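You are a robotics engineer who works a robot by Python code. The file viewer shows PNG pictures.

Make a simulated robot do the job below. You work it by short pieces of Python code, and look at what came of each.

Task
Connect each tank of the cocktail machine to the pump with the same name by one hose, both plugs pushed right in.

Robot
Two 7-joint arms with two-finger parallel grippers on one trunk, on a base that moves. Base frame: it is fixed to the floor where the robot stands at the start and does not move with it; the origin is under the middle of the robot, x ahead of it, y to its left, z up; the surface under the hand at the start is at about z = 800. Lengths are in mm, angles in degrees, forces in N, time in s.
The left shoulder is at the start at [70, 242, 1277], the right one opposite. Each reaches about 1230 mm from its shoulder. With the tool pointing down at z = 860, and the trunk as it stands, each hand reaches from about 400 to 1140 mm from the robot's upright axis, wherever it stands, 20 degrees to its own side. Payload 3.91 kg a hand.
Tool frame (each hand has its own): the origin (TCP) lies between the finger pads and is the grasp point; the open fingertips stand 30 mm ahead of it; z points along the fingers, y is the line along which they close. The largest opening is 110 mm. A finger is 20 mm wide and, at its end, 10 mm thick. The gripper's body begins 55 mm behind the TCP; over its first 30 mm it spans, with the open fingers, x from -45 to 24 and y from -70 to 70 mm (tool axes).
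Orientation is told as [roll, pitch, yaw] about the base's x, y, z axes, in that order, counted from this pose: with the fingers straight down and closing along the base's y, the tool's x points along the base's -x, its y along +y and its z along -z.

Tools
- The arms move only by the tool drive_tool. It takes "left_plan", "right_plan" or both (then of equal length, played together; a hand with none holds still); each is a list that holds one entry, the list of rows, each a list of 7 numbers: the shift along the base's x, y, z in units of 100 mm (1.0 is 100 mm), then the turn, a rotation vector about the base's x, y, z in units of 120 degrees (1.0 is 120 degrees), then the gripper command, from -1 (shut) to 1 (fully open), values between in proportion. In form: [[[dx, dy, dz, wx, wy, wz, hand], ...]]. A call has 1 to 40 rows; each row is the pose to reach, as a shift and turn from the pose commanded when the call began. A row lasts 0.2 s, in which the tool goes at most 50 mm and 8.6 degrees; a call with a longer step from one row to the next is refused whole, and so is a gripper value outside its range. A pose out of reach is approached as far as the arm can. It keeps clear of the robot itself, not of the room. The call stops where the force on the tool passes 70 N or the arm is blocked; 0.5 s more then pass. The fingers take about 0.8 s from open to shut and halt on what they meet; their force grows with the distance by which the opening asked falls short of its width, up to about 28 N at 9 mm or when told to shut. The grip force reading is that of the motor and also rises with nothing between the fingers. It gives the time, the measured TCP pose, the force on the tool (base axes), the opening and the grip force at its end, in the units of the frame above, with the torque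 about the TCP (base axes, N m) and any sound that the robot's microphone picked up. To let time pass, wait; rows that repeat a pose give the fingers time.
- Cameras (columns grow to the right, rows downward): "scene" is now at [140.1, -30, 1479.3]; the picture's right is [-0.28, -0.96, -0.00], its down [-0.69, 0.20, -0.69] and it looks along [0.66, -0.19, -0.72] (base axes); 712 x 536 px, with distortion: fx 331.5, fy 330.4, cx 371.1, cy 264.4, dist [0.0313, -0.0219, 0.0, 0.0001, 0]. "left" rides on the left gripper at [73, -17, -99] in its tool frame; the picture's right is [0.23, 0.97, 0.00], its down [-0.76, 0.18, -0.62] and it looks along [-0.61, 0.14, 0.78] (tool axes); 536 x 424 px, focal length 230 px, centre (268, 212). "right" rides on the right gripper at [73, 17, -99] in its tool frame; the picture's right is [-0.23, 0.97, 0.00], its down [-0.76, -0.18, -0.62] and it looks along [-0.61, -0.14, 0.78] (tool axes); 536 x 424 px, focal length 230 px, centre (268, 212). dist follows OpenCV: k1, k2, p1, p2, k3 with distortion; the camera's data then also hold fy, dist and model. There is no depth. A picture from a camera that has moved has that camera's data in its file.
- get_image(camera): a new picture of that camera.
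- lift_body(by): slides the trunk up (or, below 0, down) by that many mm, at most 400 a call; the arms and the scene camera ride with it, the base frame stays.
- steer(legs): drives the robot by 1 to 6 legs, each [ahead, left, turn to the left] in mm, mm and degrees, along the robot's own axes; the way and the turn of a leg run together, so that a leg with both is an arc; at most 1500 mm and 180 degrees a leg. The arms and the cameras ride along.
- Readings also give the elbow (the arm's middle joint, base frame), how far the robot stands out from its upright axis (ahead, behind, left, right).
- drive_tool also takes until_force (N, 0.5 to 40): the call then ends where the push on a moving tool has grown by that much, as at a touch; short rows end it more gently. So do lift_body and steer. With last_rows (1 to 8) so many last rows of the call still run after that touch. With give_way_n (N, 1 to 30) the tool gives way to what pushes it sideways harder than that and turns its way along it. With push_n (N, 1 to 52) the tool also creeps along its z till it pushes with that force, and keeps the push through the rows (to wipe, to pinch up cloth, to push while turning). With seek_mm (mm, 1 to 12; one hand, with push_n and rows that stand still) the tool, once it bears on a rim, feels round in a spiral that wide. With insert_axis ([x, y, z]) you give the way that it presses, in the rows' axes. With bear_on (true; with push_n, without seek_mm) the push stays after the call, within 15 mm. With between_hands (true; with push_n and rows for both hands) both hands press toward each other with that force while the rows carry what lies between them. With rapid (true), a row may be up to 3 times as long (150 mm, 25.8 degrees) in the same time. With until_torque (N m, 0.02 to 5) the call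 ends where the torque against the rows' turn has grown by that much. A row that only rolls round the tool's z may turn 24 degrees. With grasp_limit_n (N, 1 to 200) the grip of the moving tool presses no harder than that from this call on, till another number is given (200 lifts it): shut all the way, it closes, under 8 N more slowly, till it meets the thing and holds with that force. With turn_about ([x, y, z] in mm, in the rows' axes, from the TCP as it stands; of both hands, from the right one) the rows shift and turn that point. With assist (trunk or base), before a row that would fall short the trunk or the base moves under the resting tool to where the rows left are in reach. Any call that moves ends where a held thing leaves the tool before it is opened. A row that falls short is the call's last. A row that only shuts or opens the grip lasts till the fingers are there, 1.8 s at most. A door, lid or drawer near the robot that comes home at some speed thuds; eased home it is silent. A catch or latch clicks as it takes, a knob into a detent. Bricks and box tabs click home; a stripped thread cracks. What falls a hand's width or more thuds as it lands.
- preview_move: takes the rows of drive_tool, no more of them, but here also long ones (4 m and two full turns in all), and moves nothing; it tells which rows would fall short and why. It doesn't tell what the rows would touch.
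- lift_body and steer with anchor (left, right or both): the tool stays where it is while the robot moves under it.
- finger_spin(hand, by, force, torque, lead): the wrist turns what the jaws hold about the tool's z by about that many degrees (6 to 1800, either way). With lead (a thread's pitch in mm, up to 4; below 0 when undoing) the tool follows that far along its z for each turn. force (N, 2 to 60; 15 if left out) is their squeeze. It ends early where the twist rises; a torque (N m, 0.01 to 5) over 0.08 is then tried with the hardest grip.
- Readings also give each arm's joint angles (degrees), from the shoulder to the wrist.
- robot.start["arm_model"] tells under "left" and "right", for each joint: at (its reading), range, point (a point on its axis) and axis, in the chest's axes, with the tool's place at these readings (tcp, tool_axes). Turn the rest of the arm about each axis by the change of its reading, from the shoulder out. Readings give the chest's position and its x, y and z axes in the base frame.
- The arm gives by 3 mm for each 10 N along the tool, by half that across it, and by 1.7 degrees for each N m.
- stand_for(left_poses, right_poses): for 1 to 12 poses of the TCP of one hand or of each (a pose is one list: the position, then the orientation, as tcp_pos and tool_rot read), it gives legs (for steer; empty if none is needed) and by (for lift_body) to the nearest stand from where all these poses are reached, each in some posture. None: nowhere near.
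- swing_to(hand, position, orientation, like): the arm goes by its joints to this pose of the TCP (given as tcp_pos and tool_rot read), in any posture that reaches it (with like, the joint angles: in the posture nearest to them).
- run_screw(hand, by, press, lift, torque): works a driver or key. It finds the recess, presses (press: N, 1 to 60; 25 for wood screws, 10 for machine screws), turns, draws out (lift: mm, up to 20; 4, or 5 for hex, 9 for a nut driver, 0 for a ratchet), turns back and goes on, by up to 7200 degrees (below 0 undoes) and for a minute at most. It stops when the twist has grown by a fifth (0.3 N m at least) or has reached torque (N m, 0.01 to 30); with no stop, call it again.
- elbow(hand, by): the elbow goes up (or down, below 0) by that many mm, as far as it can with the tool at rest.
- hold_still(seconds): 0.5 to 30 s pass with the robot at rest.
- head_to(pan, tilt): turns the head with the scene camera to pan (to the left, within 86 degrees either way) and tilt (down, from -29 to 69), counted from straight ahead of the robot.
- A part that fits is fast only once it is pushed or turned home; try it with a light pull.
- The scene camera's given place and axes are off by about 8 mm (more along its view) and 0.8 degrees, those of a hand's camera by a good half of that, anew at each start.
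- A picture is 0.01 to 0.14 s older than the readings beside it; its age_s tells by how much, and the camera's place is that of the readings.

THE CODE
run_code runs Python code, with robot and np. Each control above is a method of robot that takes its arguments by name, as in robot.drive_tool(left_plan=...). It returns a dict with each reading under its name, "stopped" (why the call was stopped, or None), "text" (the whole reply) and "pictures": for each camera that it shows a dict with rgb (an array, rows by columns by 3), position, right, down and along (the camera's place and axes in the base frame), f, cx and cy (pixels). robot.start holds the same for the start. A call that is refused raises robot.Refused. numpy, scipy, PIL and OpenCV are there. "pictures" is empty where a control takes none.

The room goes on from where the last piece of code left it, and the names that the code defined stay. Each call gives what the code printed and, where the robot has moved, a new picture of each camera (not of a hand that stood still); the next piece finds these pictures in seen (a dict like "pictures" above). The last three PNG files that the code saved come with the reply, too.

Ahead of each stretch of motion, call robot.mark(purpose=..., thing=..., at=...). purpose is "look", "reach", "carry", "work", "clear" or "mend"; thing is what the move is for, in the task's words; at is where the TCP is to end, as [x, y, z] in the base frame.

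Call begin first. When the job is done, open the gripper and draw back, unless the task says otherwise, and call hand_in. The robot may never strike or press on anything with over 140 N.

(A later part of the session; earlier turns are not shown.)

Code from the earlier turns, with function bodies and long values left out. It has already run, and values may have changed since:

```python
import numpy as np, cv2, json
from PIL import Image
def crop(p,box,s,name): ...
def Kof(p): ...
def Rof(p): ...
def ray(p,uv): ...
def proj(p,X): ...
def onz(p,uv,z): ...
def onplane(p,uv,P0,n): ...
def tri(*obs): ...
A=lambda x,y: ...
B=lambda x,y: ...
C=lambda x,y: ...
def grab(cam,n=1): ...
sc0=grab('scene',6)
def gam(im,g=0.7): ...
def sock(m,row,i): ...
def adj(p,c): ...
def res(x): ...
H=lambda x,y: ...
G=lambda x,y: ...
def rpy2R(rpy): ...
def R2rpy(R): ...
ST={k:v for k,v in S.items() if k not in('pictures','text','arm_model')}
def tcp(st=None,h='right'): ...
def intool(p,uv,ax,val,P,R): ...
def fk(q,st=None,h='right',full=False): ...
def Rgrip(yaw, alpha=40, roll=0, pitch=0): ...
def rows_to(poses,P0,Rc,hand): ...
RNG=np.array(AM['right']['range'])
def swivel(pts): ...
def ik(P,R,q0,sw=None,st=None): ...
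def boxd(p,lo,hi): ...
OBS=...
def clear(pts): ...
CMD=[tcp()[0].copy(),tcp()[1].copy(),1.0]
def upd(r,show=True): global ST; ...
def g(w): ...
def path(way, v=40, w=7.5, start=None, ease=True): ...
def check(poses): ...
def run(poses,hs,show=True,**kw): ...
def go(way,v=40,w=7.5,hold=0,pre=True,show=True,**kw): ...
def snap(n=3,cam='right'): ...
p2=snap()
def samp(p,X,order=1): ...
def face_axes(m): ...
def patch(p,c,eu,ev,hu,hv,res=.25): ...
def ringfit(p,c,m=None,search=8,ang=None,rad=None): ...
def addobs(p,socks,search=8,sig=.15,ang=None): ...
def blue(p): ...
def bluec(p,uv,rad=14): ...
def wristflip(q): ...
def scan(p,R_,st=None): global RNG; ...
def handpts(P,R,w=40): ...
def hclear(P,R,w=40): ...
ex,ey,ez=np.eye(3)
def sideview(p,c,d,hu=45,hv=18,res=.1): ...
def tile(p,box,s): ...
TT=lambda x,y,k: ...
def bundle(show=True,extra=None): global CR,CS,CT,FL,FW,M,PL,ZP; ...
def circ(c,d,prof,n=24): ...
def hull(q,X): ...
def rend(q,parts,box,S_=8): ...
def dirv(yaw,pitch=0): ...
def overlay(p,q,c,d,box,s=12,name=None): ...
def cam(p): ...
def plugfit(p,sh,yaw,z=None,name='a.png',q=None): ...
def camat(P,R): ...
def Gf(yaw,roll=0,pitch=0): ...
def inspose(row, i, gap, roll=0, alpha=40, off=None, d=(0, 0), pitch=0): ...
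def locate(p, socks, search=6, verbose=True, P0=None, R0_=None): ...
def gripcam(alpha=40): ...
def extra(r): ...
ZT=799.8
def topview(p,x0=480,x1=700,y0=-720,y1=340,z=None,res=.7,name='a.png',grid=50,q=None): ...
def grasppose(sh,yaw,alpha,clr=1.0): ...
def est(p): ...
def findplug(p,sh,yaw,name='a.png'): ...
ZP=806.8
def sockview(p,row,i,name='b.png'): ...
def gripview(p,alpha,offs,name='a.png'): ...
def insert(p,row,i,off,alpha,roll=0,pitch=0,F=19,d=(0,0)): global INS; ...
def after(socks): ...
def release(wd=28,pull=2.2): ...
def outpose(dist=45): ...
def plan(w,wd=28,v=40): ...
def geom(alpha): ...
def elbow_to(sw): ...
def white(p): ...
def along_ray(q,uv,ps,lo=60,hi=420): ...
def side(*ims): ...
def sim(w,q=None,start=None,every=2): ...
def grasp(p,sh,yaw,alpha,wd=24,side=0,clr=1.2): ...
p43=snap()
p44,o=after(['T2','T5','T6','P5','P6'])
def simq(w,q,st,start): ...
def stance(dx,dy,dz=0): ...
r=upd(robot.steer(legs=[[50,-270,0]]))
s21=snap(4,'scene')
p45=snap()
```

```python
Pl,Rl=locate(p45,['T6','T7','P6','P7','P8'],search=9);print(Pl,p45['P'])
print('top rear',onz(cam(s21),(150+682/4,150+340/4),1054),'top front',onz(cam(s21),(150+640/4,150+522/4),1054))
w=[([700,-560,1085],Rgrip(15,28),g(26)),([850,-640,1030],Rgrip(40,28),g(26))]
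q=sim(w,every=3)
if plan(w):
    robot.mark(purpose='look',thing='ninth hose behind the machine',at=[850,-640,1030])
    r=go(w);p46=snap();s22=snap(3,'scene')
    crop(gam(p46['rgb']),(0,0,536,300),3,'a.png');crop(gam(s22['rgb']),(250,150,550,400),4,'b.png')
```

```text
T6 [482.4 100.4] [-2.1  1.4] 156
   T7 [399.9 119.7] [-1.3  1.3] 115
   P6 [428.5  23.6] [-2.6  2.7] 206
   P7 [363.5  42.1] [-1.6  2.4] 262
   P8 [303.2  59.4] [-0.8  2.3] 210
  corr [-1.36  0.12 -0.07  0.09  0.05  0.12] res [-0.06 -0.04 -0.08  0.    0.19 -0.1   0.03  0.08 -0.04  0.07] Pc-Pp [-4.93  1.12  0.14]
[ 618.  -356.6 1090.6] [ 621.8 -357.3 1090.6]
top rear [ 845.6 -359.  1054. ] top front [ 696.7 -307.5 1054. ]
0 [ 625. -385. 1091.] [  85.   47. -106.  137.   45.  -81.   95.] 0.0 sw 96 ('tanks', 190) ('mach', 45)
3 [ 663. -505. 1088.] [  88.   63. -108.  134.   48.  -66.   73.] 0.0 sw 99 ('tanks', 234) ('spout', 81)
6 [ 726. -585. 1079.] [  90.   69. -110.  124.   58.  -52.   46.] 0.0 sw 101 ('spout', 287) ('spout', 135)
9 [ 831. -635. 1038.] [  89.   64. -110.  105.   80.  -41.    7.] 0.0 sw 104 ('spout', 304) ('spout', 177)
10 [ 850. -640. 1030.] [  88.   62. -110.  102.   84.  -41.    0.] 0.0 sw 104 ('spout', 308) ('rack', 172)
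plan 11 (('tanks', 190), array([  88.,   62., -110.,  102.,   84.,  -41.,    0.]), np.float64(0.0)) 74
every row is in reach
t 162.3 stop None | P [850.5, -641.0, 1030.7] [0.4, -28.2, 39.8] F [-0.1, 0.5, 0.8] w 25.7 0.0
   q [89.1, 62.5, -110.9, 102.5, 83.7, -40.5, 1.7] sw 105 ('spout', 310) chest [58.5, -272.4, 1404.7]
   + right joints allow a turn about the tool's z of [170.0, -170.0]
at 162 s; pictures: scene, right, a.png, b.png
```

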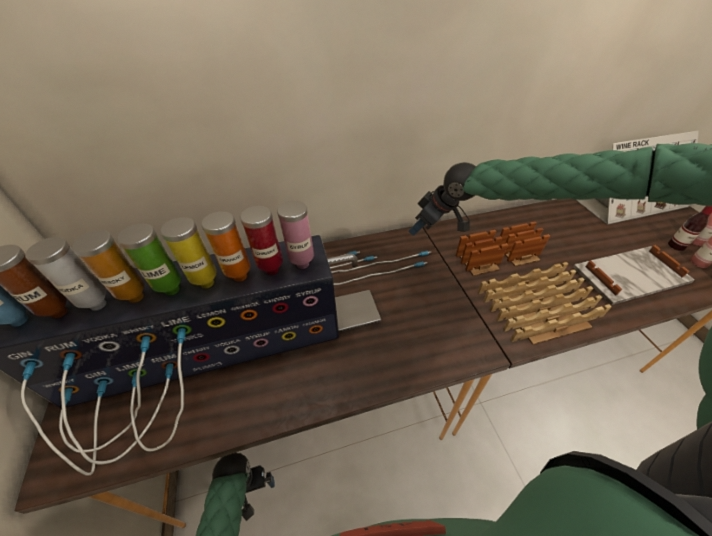

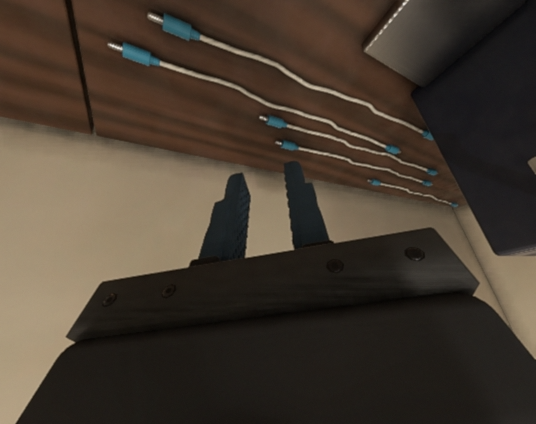

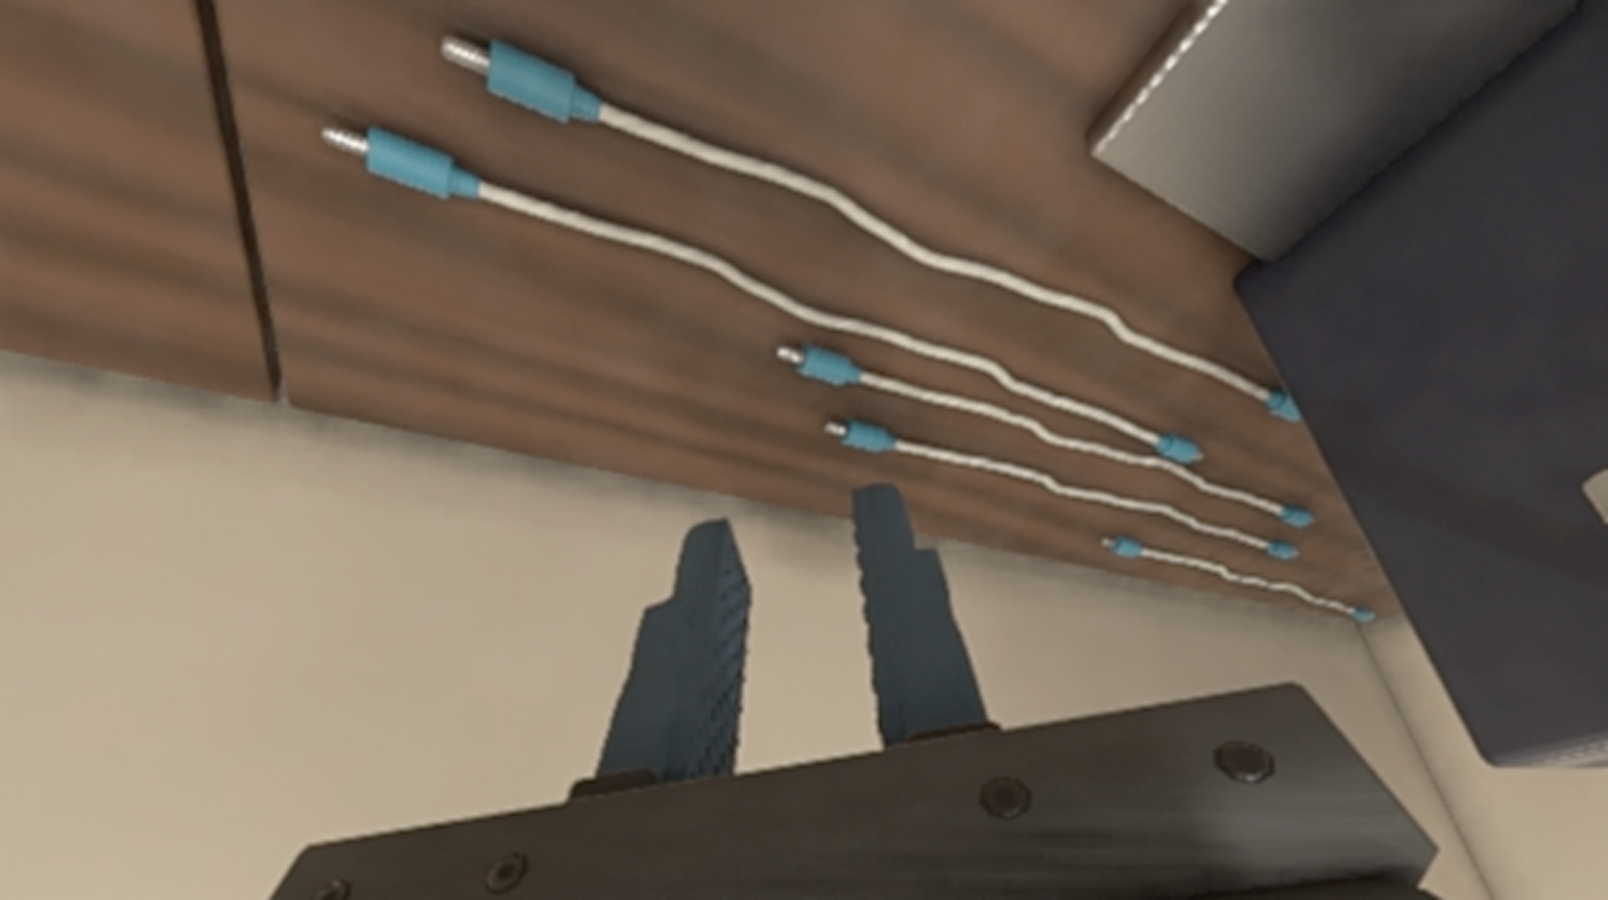

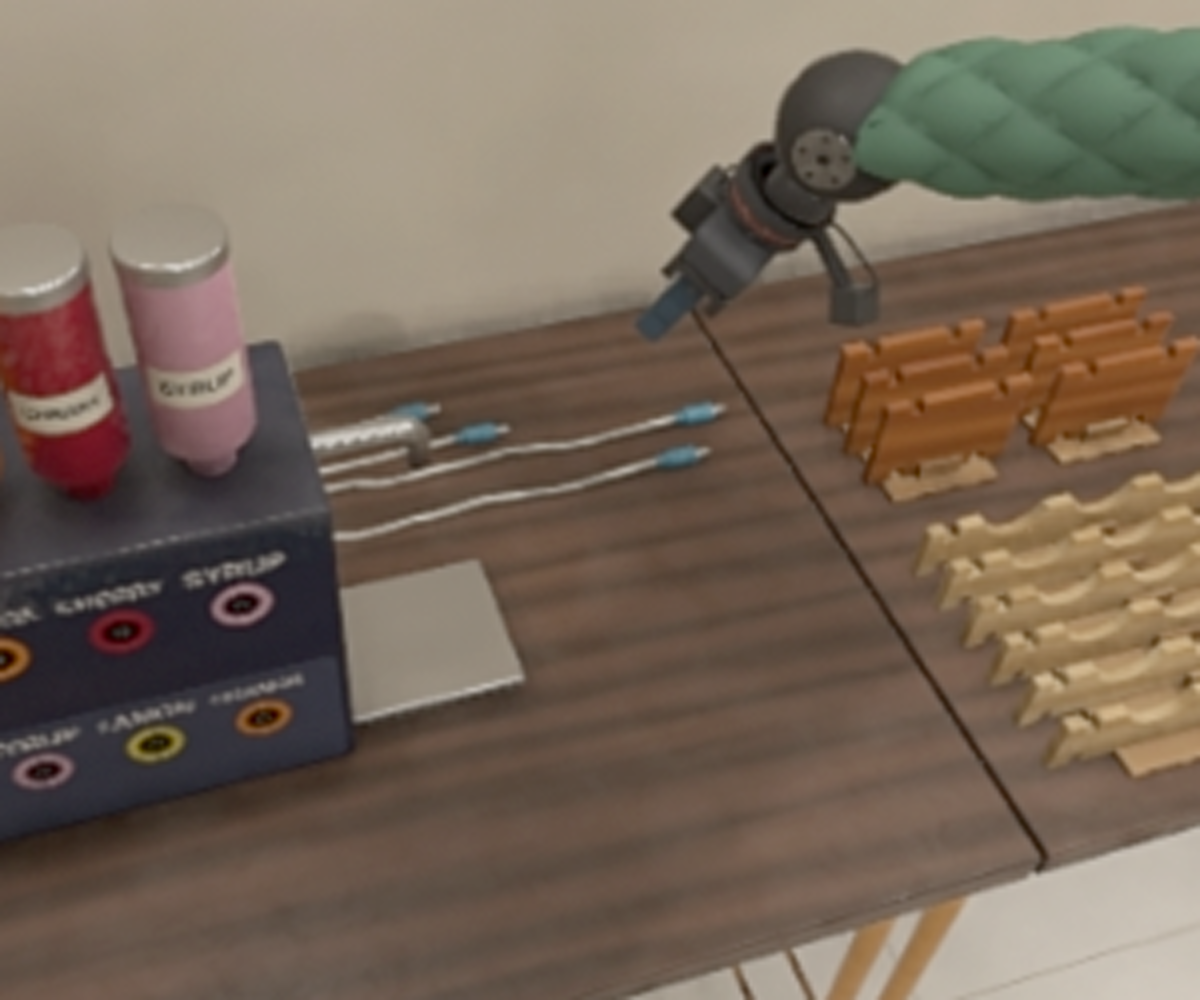

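```python
q46=camat(*est(p46))|{'rgb':p46['rgb']}
for n,uv,z in [('h9R',G(1127,547),ZP),('h9L',G(1364,615),ZP),('h8R',G(868,437),ZP),('h8L',G(1282,549),ZP),('h7R',G(828,366),ZP),('h7L',G(1297,516),ZP),('h6R',G(415,165),ZP),('h6L',G(1178,449),ZP),('h5R',G(538,85),ZP),('h5L',G(1288,408),ZP),('mach rear',G(1236,285),ZT),('mach rear2',G(1400,610),ZT),('mach top rear',G(1485,763),1054),('tray',G(1093,152),ZT+6),('table back',G(280,402),ZT),('table back2',G(1000,540),ZT),('table back3',G(1355,618),ZT)]:
    print(n,onz(q46,uv,z))
qs=cam(s22);SS=lambda x,y:(250+(x+.5)/4-.5,150+(y+.5)/4-.5)
print('spout',tri((qs,SS(418,425)),(cam(p2),G(378,683))),tri((qs,SS(420,462)),(cam(p2),G(378,628))))
print('tank top',tri((qs,SS(170,238)),(cam(sc0),A(1410,82))),'tank foot',tri((qs,SS(212,455)),(cam(sc0),A(1388,355))))
print('wall corner', [onplane(q46,G(1490,895),[0,375,0],ey),onplane(q46,G(1362,625),[0,375,0],ey)])
print('rack',onz(qs,SS(868,480),ZT),onz(qs,SS(827,425),ZT),onz(qs,SS(918,572),ZT),onz(qs,SS(1048,765),ZT))
topview(p46,x0=840,x1=1120,y0=-780,y1=340,res=.8,name='a.png',q=q46);
```

```text
h9R [1054.3 -182.   806.8]
h9L [1074.7  280.3  806.8]
h8R [1012.  -478.6  806.8]
h8L [1009.1  -20.4  806.8]
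h7R [ 971.4 -530.4  806.8]
h7L [969.4 -70.3 806.8]
h6R [ 943.3 -723.4  806.8]
h6L [ 947.5 -264.1  806.8]
h5R [ 898.6 -687.6  806.8]
h5L [ 892.1 -228.4  806.8]
mach rear [ 850.2 -351.2  799.8]
mach rear2 [1059.4  342.8  799.8]
mach top rear [ 851.1 -352.8 1054. ]
tray [ 832.9 -484.1  805.8]
table back [1101.7 -780.8  799.8]
table back2 [1088.9 -295.7  799.8]
table back3 [1092.1  302.8  799.8]
spout (array([ 778.1, -432.3, 1025.7]), [1.0, 1.0]) (array([ 770.8, -432.5,  997.8]), [0.5, 0.5])
tank top (array([ 753.4, -302.2, 1215.4]), [0.8, 0.8]) tank foot (array([ 749.6, -302.9, 1060.5]), [0.9, 0.9])
wall corner [array([1118.4,  375. , 1128.6]), array([1113.2,  375. ,  791.4])]
rack [ 833.4 -837.5  799.8] [ 904.1 -834.8  799.8] [ 731.2 -827.3  799.8] [ 548.9 -826.4  799.8]
at 162 s; pictures: a.png
```

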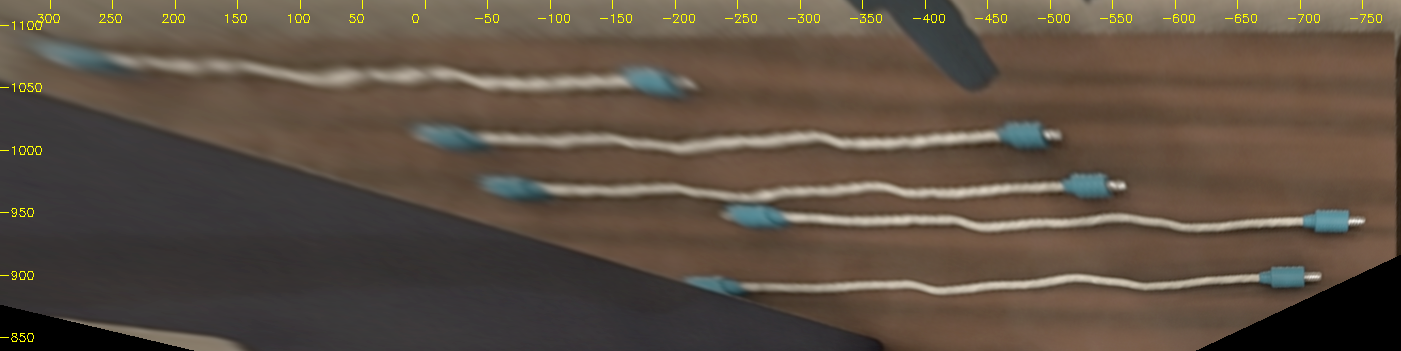

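```python
OBS['mach']=([688,-356,798],[853,312,1054]);OBS['tanks']=([718,-336,1054],[786,292,1218]);OBS['spout']=([765,-441,995],[787,-356,1036]);OBS['back']=([1112,-2000,0],[1200,400,2000]);OBS['rack']=([520,-1400,798],[1000,-820,900])
sh,yaw,_=findplug(p46,[898.6,-704],-90,None);print(sh,yaw)
Pg,Rg=grasppose(sh,yaw,30);pre=Pg+np.array([0,0,38])-12*dirv(yaw)
w=[([885,-650,950],Rgrip(-45,29),g(26)),(pre,Rg,g(26))]
OFF=np.array([30,-.4,-25.]);Pi,Ri=inspose('P',4,27,roll=42,alpha=30)
def carry_rear(Pg,yl=-740):
    return [(Pg+[-3,-12,70],Rgrip(-88,30),-1),([min(Pg[0]-12,930),yl,1190],Rgrip(-62,30),-1),([730,-690,1195],Rgrip(-12,30),-1)]
wc=carry_rear(Pg)+[([635,-480,1125],Rgrip(14,30,5),-1),([620,-230,985],Rgrip(16,30,30),-1),([616,-85,900],Rgrip(6,30,42),-1),(Pi,Ri,-1)]
q=sim(w+[(Pg,Rg,0)]+wc,every=4)
if plan(w+[(Pg,Rg,0)]):
    robot.mark(purpose='reach',thing='plug of the CHERRY hose',at=[float(x) for x in Pg])
    r=go(w);p47=snap();print(findplug(p47,sh,yaw,'a.png'))
```

```text
[ 898.9 -703.7  806.8] -88.33937919368238
0 [ 852. -640. 1028.] [  89.   62. -111.  102.   80.  -40.    8.] 0.0 sw 105 ('spout', 298) ('spout', 167)
4 [ 865. -642. 1010.] [  85.   60. -109.  103.   59.  -47.   50.] 0.0 sw 104 ('spout', 256) ('spout', 158)
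8 [ 876. -646.  982.] [  81.   55. -106.  101.   49.  -60.   81.] 0.0 sw 103 ('spout', 207) ('spout', 116)
12 [ 886. -650.  947.] [  78.   50. -104.   94.   49.  -73.  106.] 0.0 sw 102 ('spout', 165) ('spout', 73)
16 [ 895. -656.  904.] [  73.   44. -102.   84.   53.  -82.  126.] 0.0 sw 100 ('spout', 153) ('table', 75)
20 [ 897. -681.  856.] [  70.   41. -100.   76.   56.  -83.  134.] 0.0 sw 100 ('spout', 180) ('table', 26)
24 [ 892. -711. 1034.] [ 81.  51. -99.  91.  58. -90. 123.] 0.0 sw 98 ('back', 239) ('rack', 140)
28 [ 888. -738. 1181.] [ 90.  57. -96.  98.  60. -92. 107.] 0.0 sw 94 ('back', 263) ('back', 172)
32 [ 838. -730. 1193.] [ 91.  65. -96. 109.  58. -83.  89.] 0.0 sw 94 ('back', 345) ('back', 231)
36 [ 734. -692. 1195.] [ 91.  76. -97. 125.  59. -73.  69.] 0.0 sw 93 ('tanks', 371) ('spout', 269)
40 [ 663. -582. 1164.] [ 88.  74. -99. 136.  56. -67.  67.] 0.0 sw 94 ('tanks', 319) ('spout', 181)
44 [ 631. -440. 1107.] [  81.   61. -100.  138.   48.  -63.   75.] 0.0 sw 94 ('tanks', 235) ('mach', 78)
48 [ 623. -312. 1034.] [ 71.  48. -99. 132.  38. -55.  88.] 0.0 sw 89 ('tanks', 180) ('mach', 39)
52 [ 618. -184.  955.] [ 58.  35. -95. 122.  25. -50.  99.] 0.0 sw 79 ('mach', 147) ('mach', 40)
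56 [625. -55. 894.] [ 46.  21. -89. 110.  10. -52. 111.] 0.0 sw 63 ('mach', 153) ('mach', 39)
57 [632. -39. 892.] [ 46.  19. -89. 108.   9. -54. 112.] 0.0 sw 62 ('mach', 150) ('mach', 32)
plan 20 (('spout', 152), array([  68.,   39., -101.,   74.,   56.,  -82.,  135.]), np.float64(0.0)) 2
every row is in reach
t 166.7 stop None | P [898.3, -664.4, 867.4] [0.4, -29.8, -88.1] F [-0.7, 1.0, -0.4] w 25.7 0.1
   q [71.7, 41.1, -101.6, 79.1, 56.9, -84.6, 136.2] sw 101 ('spout', 162) chest [60.9, -271.2, 1401.4]
   + right joints allow a turn about the tool's z of [40.0, -310.0]
(array([ 899.7, -704.7,  806.8]), np.float64(-89.84624143968455), np.float64(25.45))
at 167 s; pictures: scene, right, a.png
```

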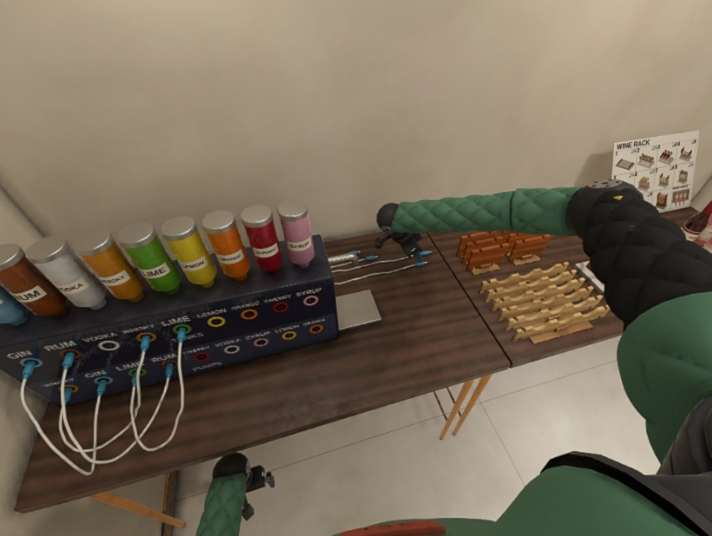

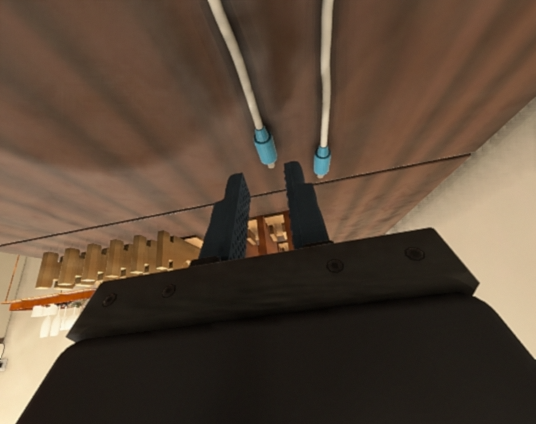

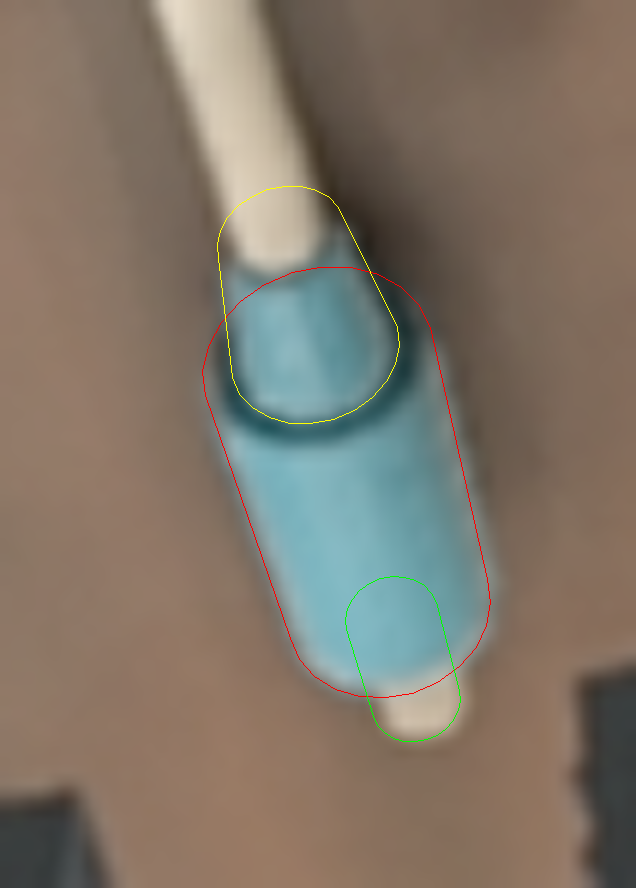

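```python
r=grasp(p47,[899.7,-704.9],-89.8,30,26)
p48=snap(2)
assert 11<r['right_grip_width']<14
robot.mark(purpose='carry',thing='CHERRY hose to the CHERRY pump',at=[float(x) for x in inspose('P',4,0,roll=42,alpha=30)[0]])
r=go(wc[:3],v=40);s23=snap(2,'scene')
gripview(p48,30,[[29.5,-.4,-24.9,0]]);crop(gam(s23['rgb']),(280,130,560,400),4,'b.png')
```

```text
pose err [-0.5 -1.1 -1.4]
t 170.2 stop None | P [899.8, -677.6, 832.6] [0.0, -30.0, -89.4] F [-0.5, 1.1, -0.3] w 12.4 28.5
   q [69.8, 39.8, -102.2, 74.9, 56.9, -82.4, 136.0] sw 102 ('spout', 176) chest [61.2, -271.0, 1401.2]
   + left_mean force [-0.13, -0.11, -0.01]
   + right_mean force [-0.09, -0.06, 0.14]
   + right joints allow a turn about the tool's z of [40.0, -310.0]
t 174.3 stop None | P [730.7, -689.4, 1196.3] [0.3, -30.0, -12.3] F [0.8, -0.5, -1.5] w 12.4 27.8
   q [91.0, 76.3, -95.9, 126.5, 59.4, -72.7, 67.8] sw 93 ('tanks', 372) chest [57.2, -271.8, 1405.4]
   + right joints allow a turn about the tool's z of [100.0, -240.0]
at 175 s; pictures: scene, right, a.png, b.png
```

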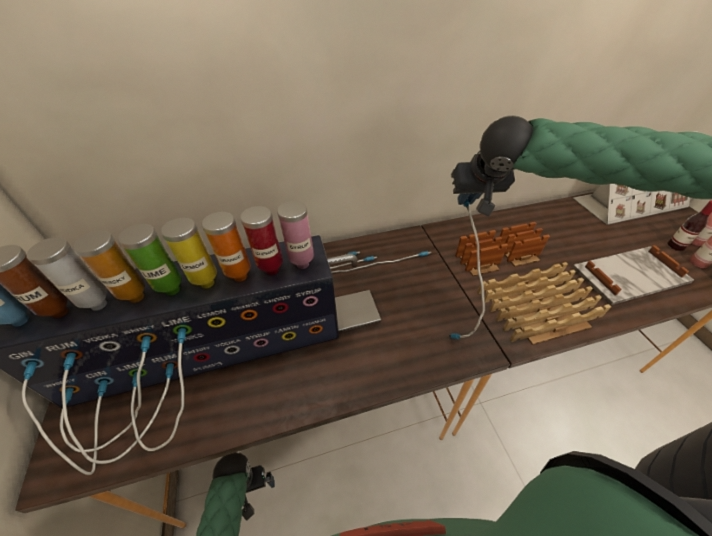

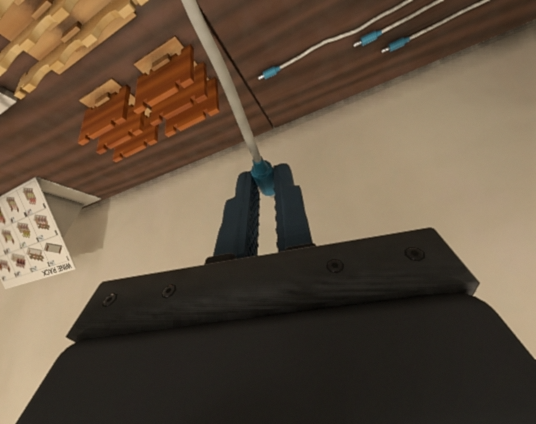

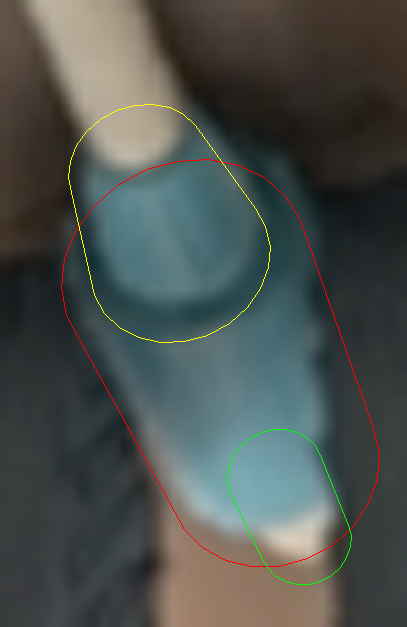

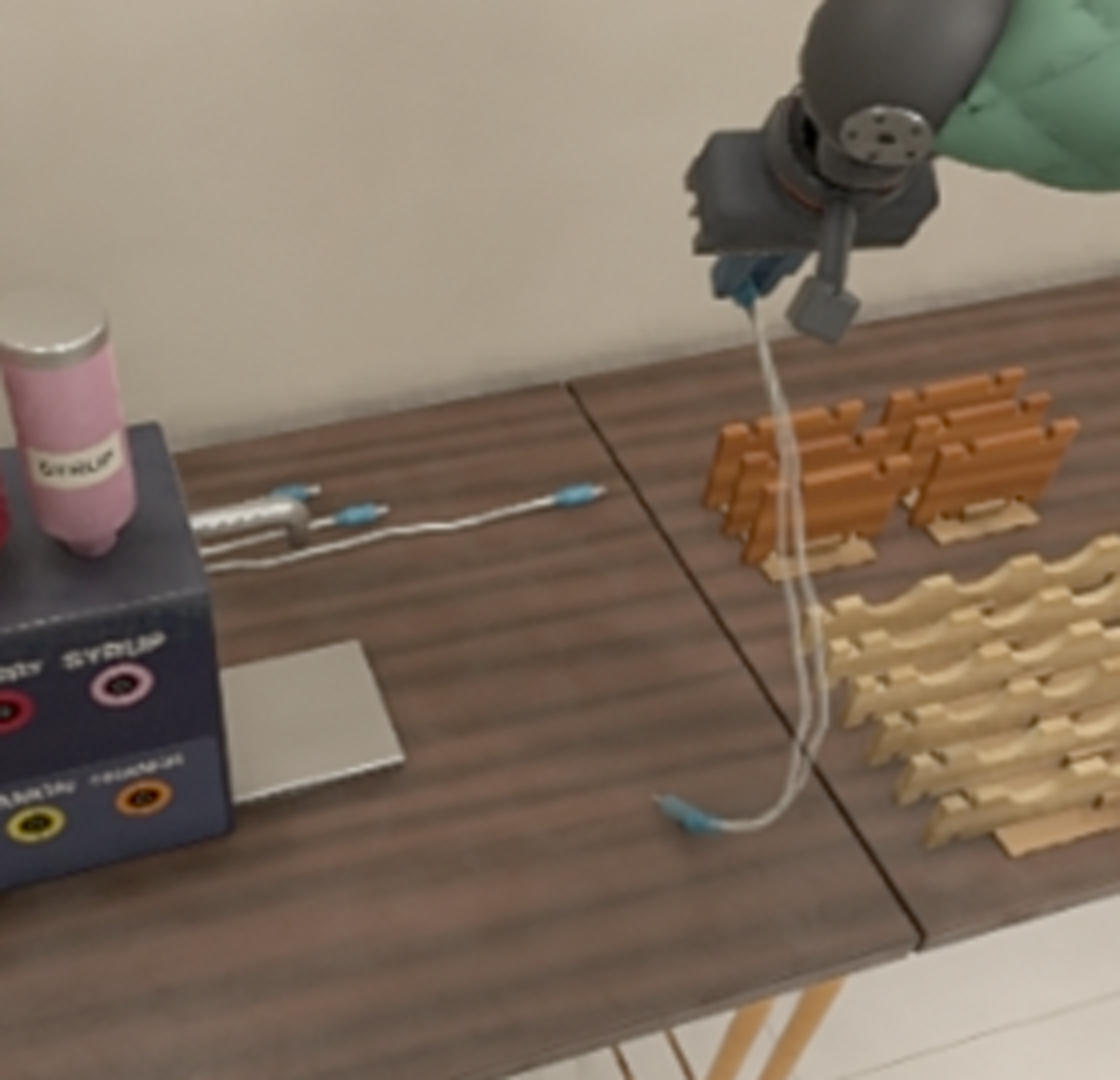

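```python
s24=snap(1,'scene');p49=snap(2)
crop(gam(s24['rgb']),(380,150,560,400),5,'b.png')
gripview(p49,30,[[26,-.4,-24.9,0],[27.5,-.4,-25.8,0]]);
b=blue(s24);c=bluec(s24,(453,335),12);print(c,[onz(cam(s24),c,z) for z in (807,830,860)])
```

```text
[456.7 335. ] [array([ 604.8, -683.5,  807. ]), array([ 592.9, -672.5,  830. ]), array([ 577.3, -658.1,  860. ])]
at 176 s; pictures: b.png, a.png
```

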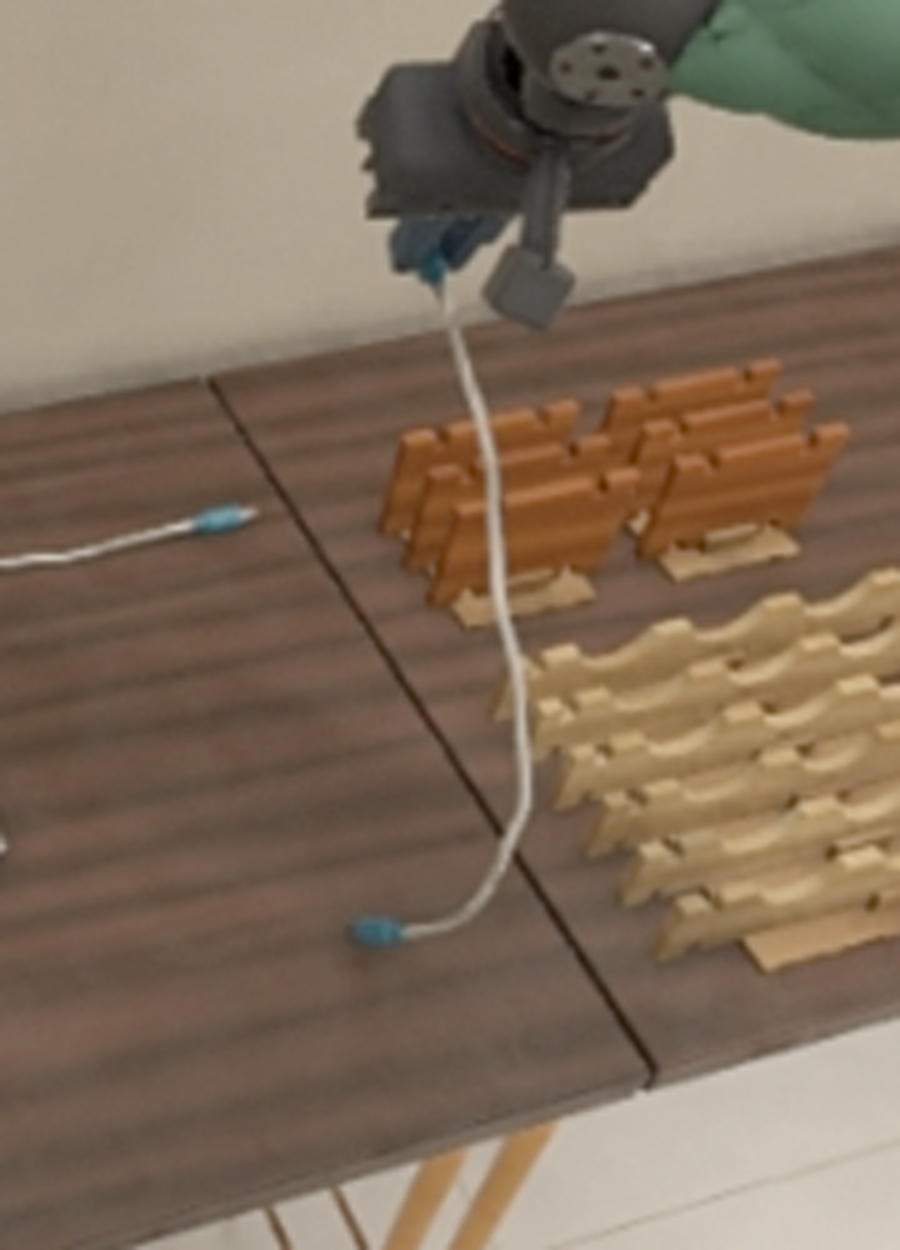

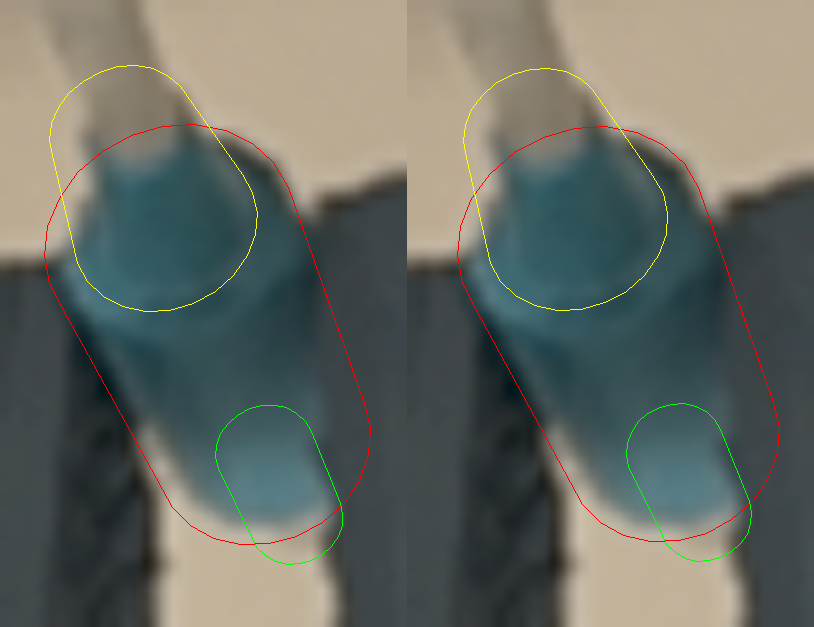

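```python
OFF=np.array([27,-.4,-25.4]);Pi,Ri=inspose('P',4,27,roll=42,alpha=30)
wc2=[([715,-600,1125],Rgrip(15,30),-1),([638,-450,1055],Rgrip(40,30,3),-1),([618,-250,970],Rgrip(40,30,22),-1),([616,-90,900],Rgrip(12,30,42),-1),(Pi,Ri,-1)]
q=sim(wc2,every=4)
assert plan(wc2,14)
r=go(wc2,v=36);p50=snap();s25=snap(2,'scene')
Pl,Rl=locate(p50,['P3','P2','P1'],search=8);print(Pl,R2rpy(Rl))
Image.fromarray(side(sockview(p50,'P',4,None),gripview(p50,30,[[27,-.4,-25.4,0]],None))).save('a.png')
crop(gam(s25['rgb']),(100,280,460,480),4,'b.png')
```

```text
0 [ 729. -677. 1183.] [ 90.  76. -97. 126.  59. -69.  64.] 0.0 sw 94 ('tanks', 362) ('spout', 249)
4 [ 704. -572. 1110.] [  85.   71. -101.  129.   57.  -56.   48.] 0.0 sw 97 ('tanks', 294) ('spout', 127)
8 [ 636. -439. 1050.] [  79.   61. -104.  133.   52.  -51.   44.] 0.0 sw 97 ('tanks', 227) ('mach', 70)
12 [ 620. -294.  989.] [  70.   46. -101.  126.   50.  -46.   56.] 0.0 sw 91 ('mach', 146) ('mach', 13)
16 [ 616. -153.  923.] [ 52.  33. -91. 117.  32. -44.  80.] 0.0 sw 74 ('mach', 125) ('mach', 29)
20 [635. -39. 893.] [ 38.  18. -80. 107.  10. -55. 102.] 0.0 sw 52 ('mach', 147) ('mach', 29)
plan 21 (('mach', 119), array([ 38.,  18., -80., 107.,  10., -55., 102.]), np.float64(0.0)) 13
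every row is in reach
t 181.3 stop None | P [635.6, -38.2, 893.0] [46.4, -21.9, -20.8] F [-0.4, -0.4, 0.1] w 12.4 28.2
   q [38.9, 18.2, -81.0, 108.3, 9.7, -55.0, 103.6] sw 54 ('mach', 150) chest [58.1, -266.7, 1401.7]
   + right joints allow a turn about the tool's z of [120.0, -360.0]
   P3 [327.1 142.6] [1.  0.7] 74
   P2 [372.6  88.4] [0.4 0.5] 92
   P1 [414.1  39.3] [-0.1  0.4] 95
  corr [-1.3  -1.83 -0.14  0.05  0.    0.01] res [-0.11 -0.    0.08  0.    0.02  0.01] Pc-Pp [-4.22 -0.94 -0.08]
[632.2 -40.5 892.8] [ 46.4 -21.8 -20.8]
at 182 s; pictures: scene, right, a.png, b.png
```

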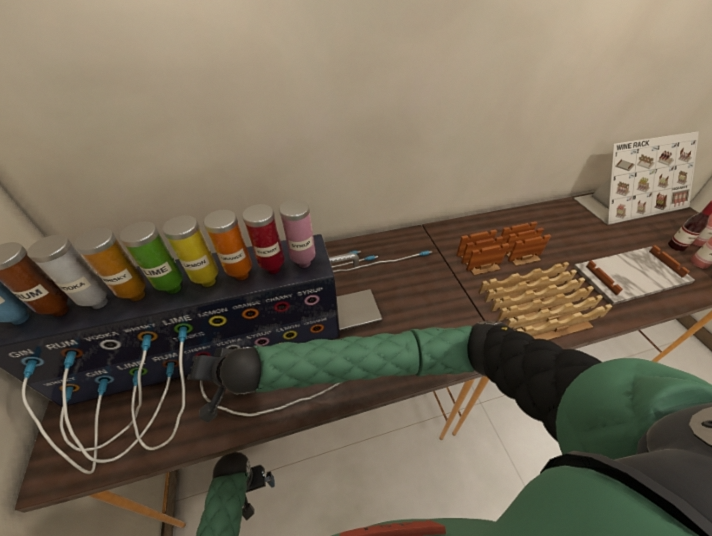

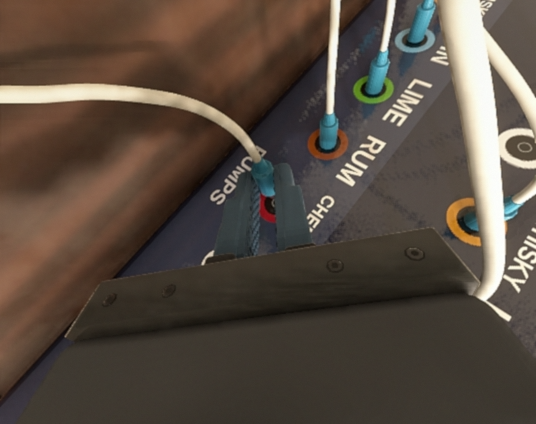

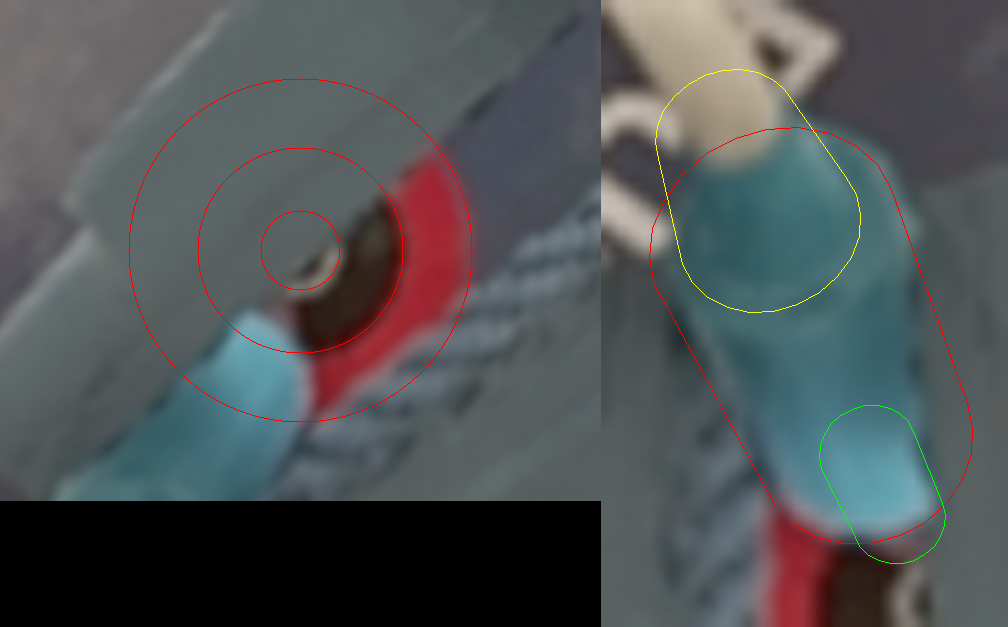

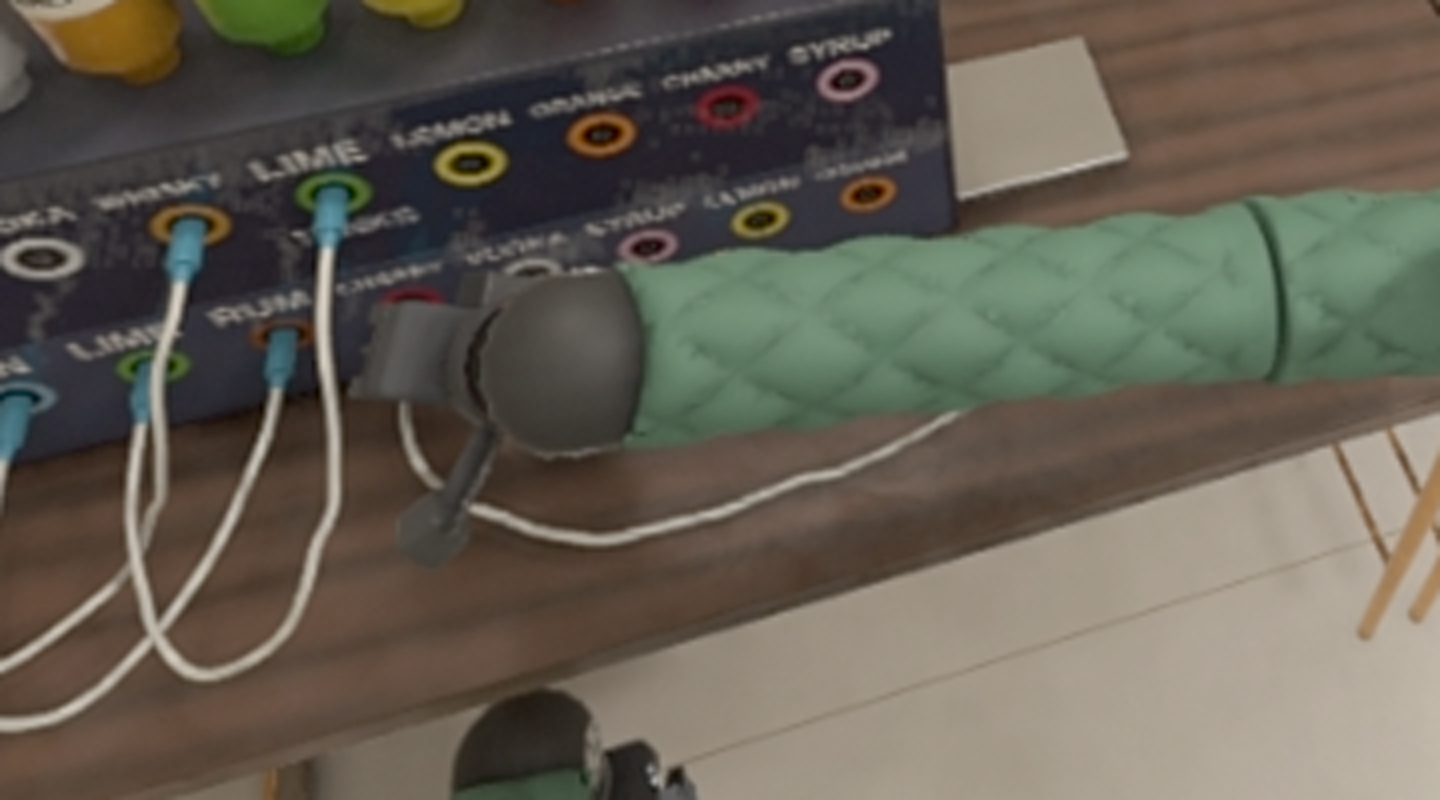

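```python
r=insert(p50,'P',4,[27.3,-.1,-25.7],30,roll=42)
p51,o=after(['P3','P2']);gripview(p51,30,[[*o,0]]);s26=snap(3,'scene')
topview(s26,x0=470,x1=700,y0=-600,y1=0,res=.45,name='b.png');
```

```text
gap 29.1 lateral [-0.   0.9 -0.2] turn [-0.3  0.1 -0.1]
t 184.8 stop stopped in row 13 (right hand): the force on the tool changed by as much as was asked; the commanded pose now lies on the row's line, as far along as the tool got | P [664.3, -39.0, 894.9] [45.7, -21.3, -20.1] F [-2.0, -1.2, 0.9] w 12.4 28.2
   q [41.5, 17.9, -81.0, 105.7, 13.6, -53.3, 102.5] sw 56 ('mach', 118) chest [58.3, -267.0, 1401.7]
   + right joints allow a turn about the tool's z of [120.0, -360.0]
   + heard snap
   + stopped in row 13 (right hand) the force on the tool changed by as much as was asked; the commanded pose now lies on the row's line, as far along as the tool got
socket in grip frame [ 28.4  -0.5 -27.3] planned [ 27.3  -0.1 -25.7] heard snap fingers front 24.9
at 185 s; pictures: scene, right, a.png, b.png
```

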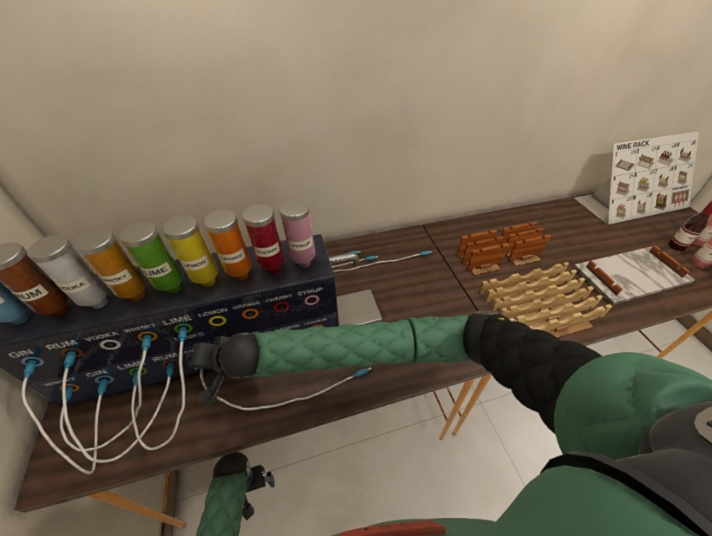

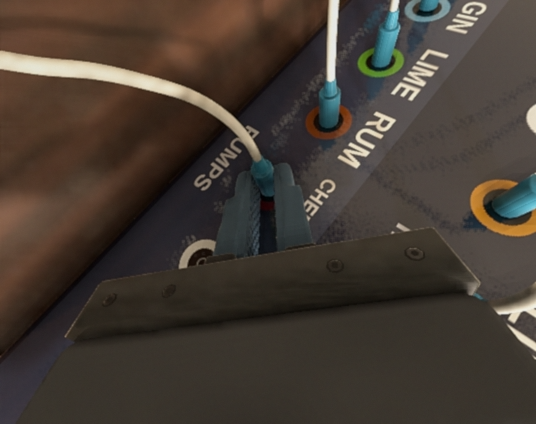

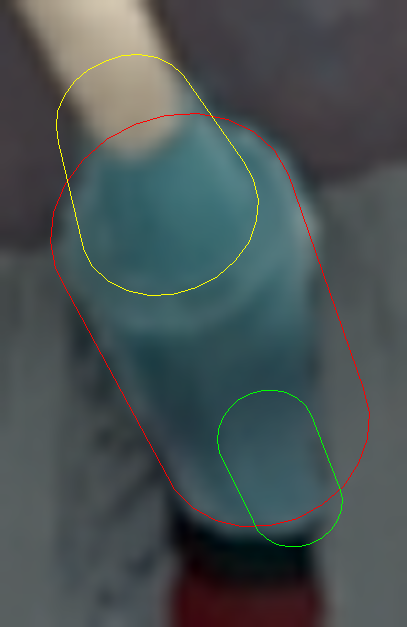

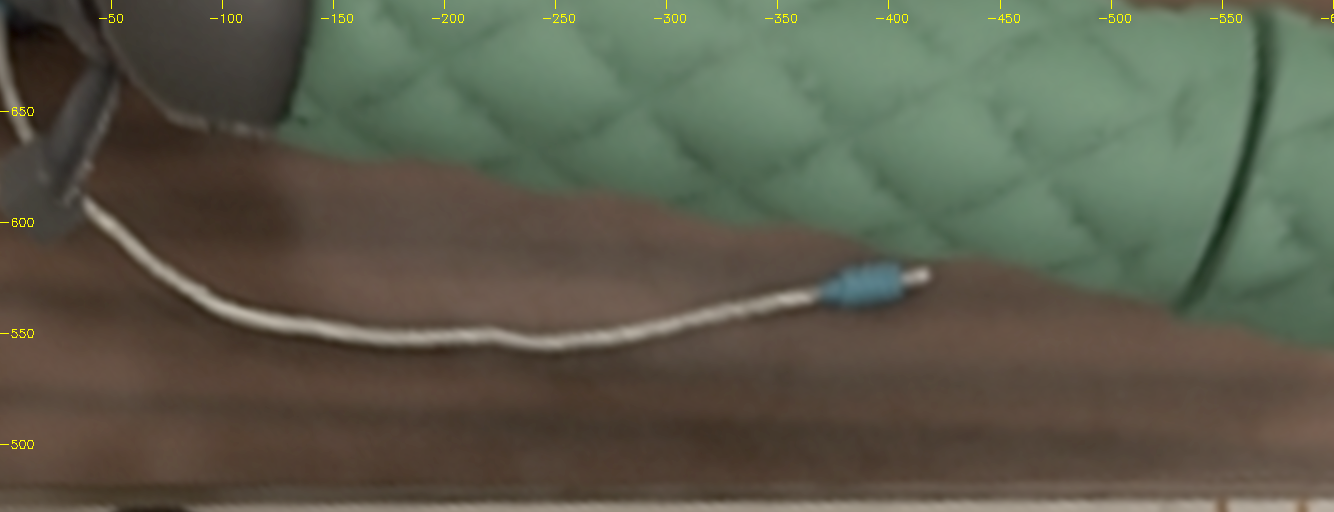

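```python
def grasp(p,sh,yaw,alpha,wd=24,side=0,clr=-1.6):
    Pg,Rg=grasppose(sh,yaw,alpha,clr);Pg=Pg+side*dirv(yaw+90)
    e=est(p)[0]-CMD[0];print('pose err',e);CMD[0]=CMD[0]+e
    if np.linalg.norm(CMD[0]-Pg)>55:
        go([(Pg+[0,0,22]-2*dirv(yaw),Rg,g(wd))],show=False)
        poses,hs=path([(Pg,Rg,g(wd))],v=6,ease=False)
    else: poses,hs=path([(Pg+[0,0,16],Rg,g(wd)),(Pg,Rg,g(wd))],v=6,ease=False)
    r=run(poses,hs,until_force=2.5,show=False)
    print('touch' if r['stopped'] else 'no touch',r['right_tcp_pos'],r['right_contact_force'],'aim',Pg)
    if r['stopped']:
        CMD[1]=Rg
        if r['right_tcp_pos'][2]>ZT+geom(alpha)[1]+3.2: return r
        Pg=CMD[0]+[0,0,.7]
    elif r['right_contact_force'][2]>1.5: Pg=Pg+[0,0,1]
    return run([(Pg,Rg)]*2,[-1,-1])
sh,yaw,_=plugfit(s26,[574,-405],-81,name=None);print(sh,yaw)
Pg,Rg=grasppose(sh,yaw,30);pre=Pg+np.array([0,0,38])-12*dirv(yaw)
w=[(outpose(50),CMD[1],g(26)),([590,-230,925],Rgrip(-38,30,18),g(26)),(pre,Rg,g(26))]
q=sim(w+[(Pg,Rg,0)],every=4)
if plan(w+[(Pg,Rg,0)]):
    release(26,pull=2.6)
    robot.mark(purpose='reach',thing='free plug of the CHERRY hose',at=[float(x) for x in Pg])
    r=go(w);p52=snap();res_=findplug(p52,sh,yaw,'a.png');print(res_)
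```

```text
[ 603.6 -423.9  806.8] -104.43339657568218
0 [652. -52. 914.] [ 41.  20. -81. 109.  13. -55. 103.] 0.0 sw 56 ('mach', 130) ('mach', 12)
4 [ 603. -157.  927.] [ 37.  24. -79. 121.   7. -84. 114.] 0.0 sw 53 ('rack', 183) ('mach', 54)
8 [ 591. -252.  924.] [  34.   25.  -74.  122.    7. -109.  124.] 0.0 sw 50 ('rack', 182) ('mach', 64)
12 [ 603. -322.  909.] [  48.   30.  -84.  118.   32. -115.  157.] 0.0 sw 66 ('mach', 134) ('mach', 40)
16 [ 614. -379.  874.] [  46.   33.  -79.  110.   47. -115.  172.] 17.4 sw 68 ('mach', 55) ('mach', 3)
18 [ 611. -396.  831.] [  40.   33.  -76.  107.   43. -115.  172.] 9.9 sw 65 ('mach', 53) ('mach', 0)
plan 19 (('mach', 50), array([  40.,   33.,  -76.,  107.,   43., -115.,  172.]), np.float64(9.9)) 0
right hand would fall short: row 16, 17, 18, 19 (row 16: joint 6, 7 at its end (1 is at the shoulder); short by 3.0 mm and 2.0 degrees; another posture of the arm reaches the last pose; with assist the robot looks for a place from which the rows are in reach)
at 185 s; pictures: scene
```

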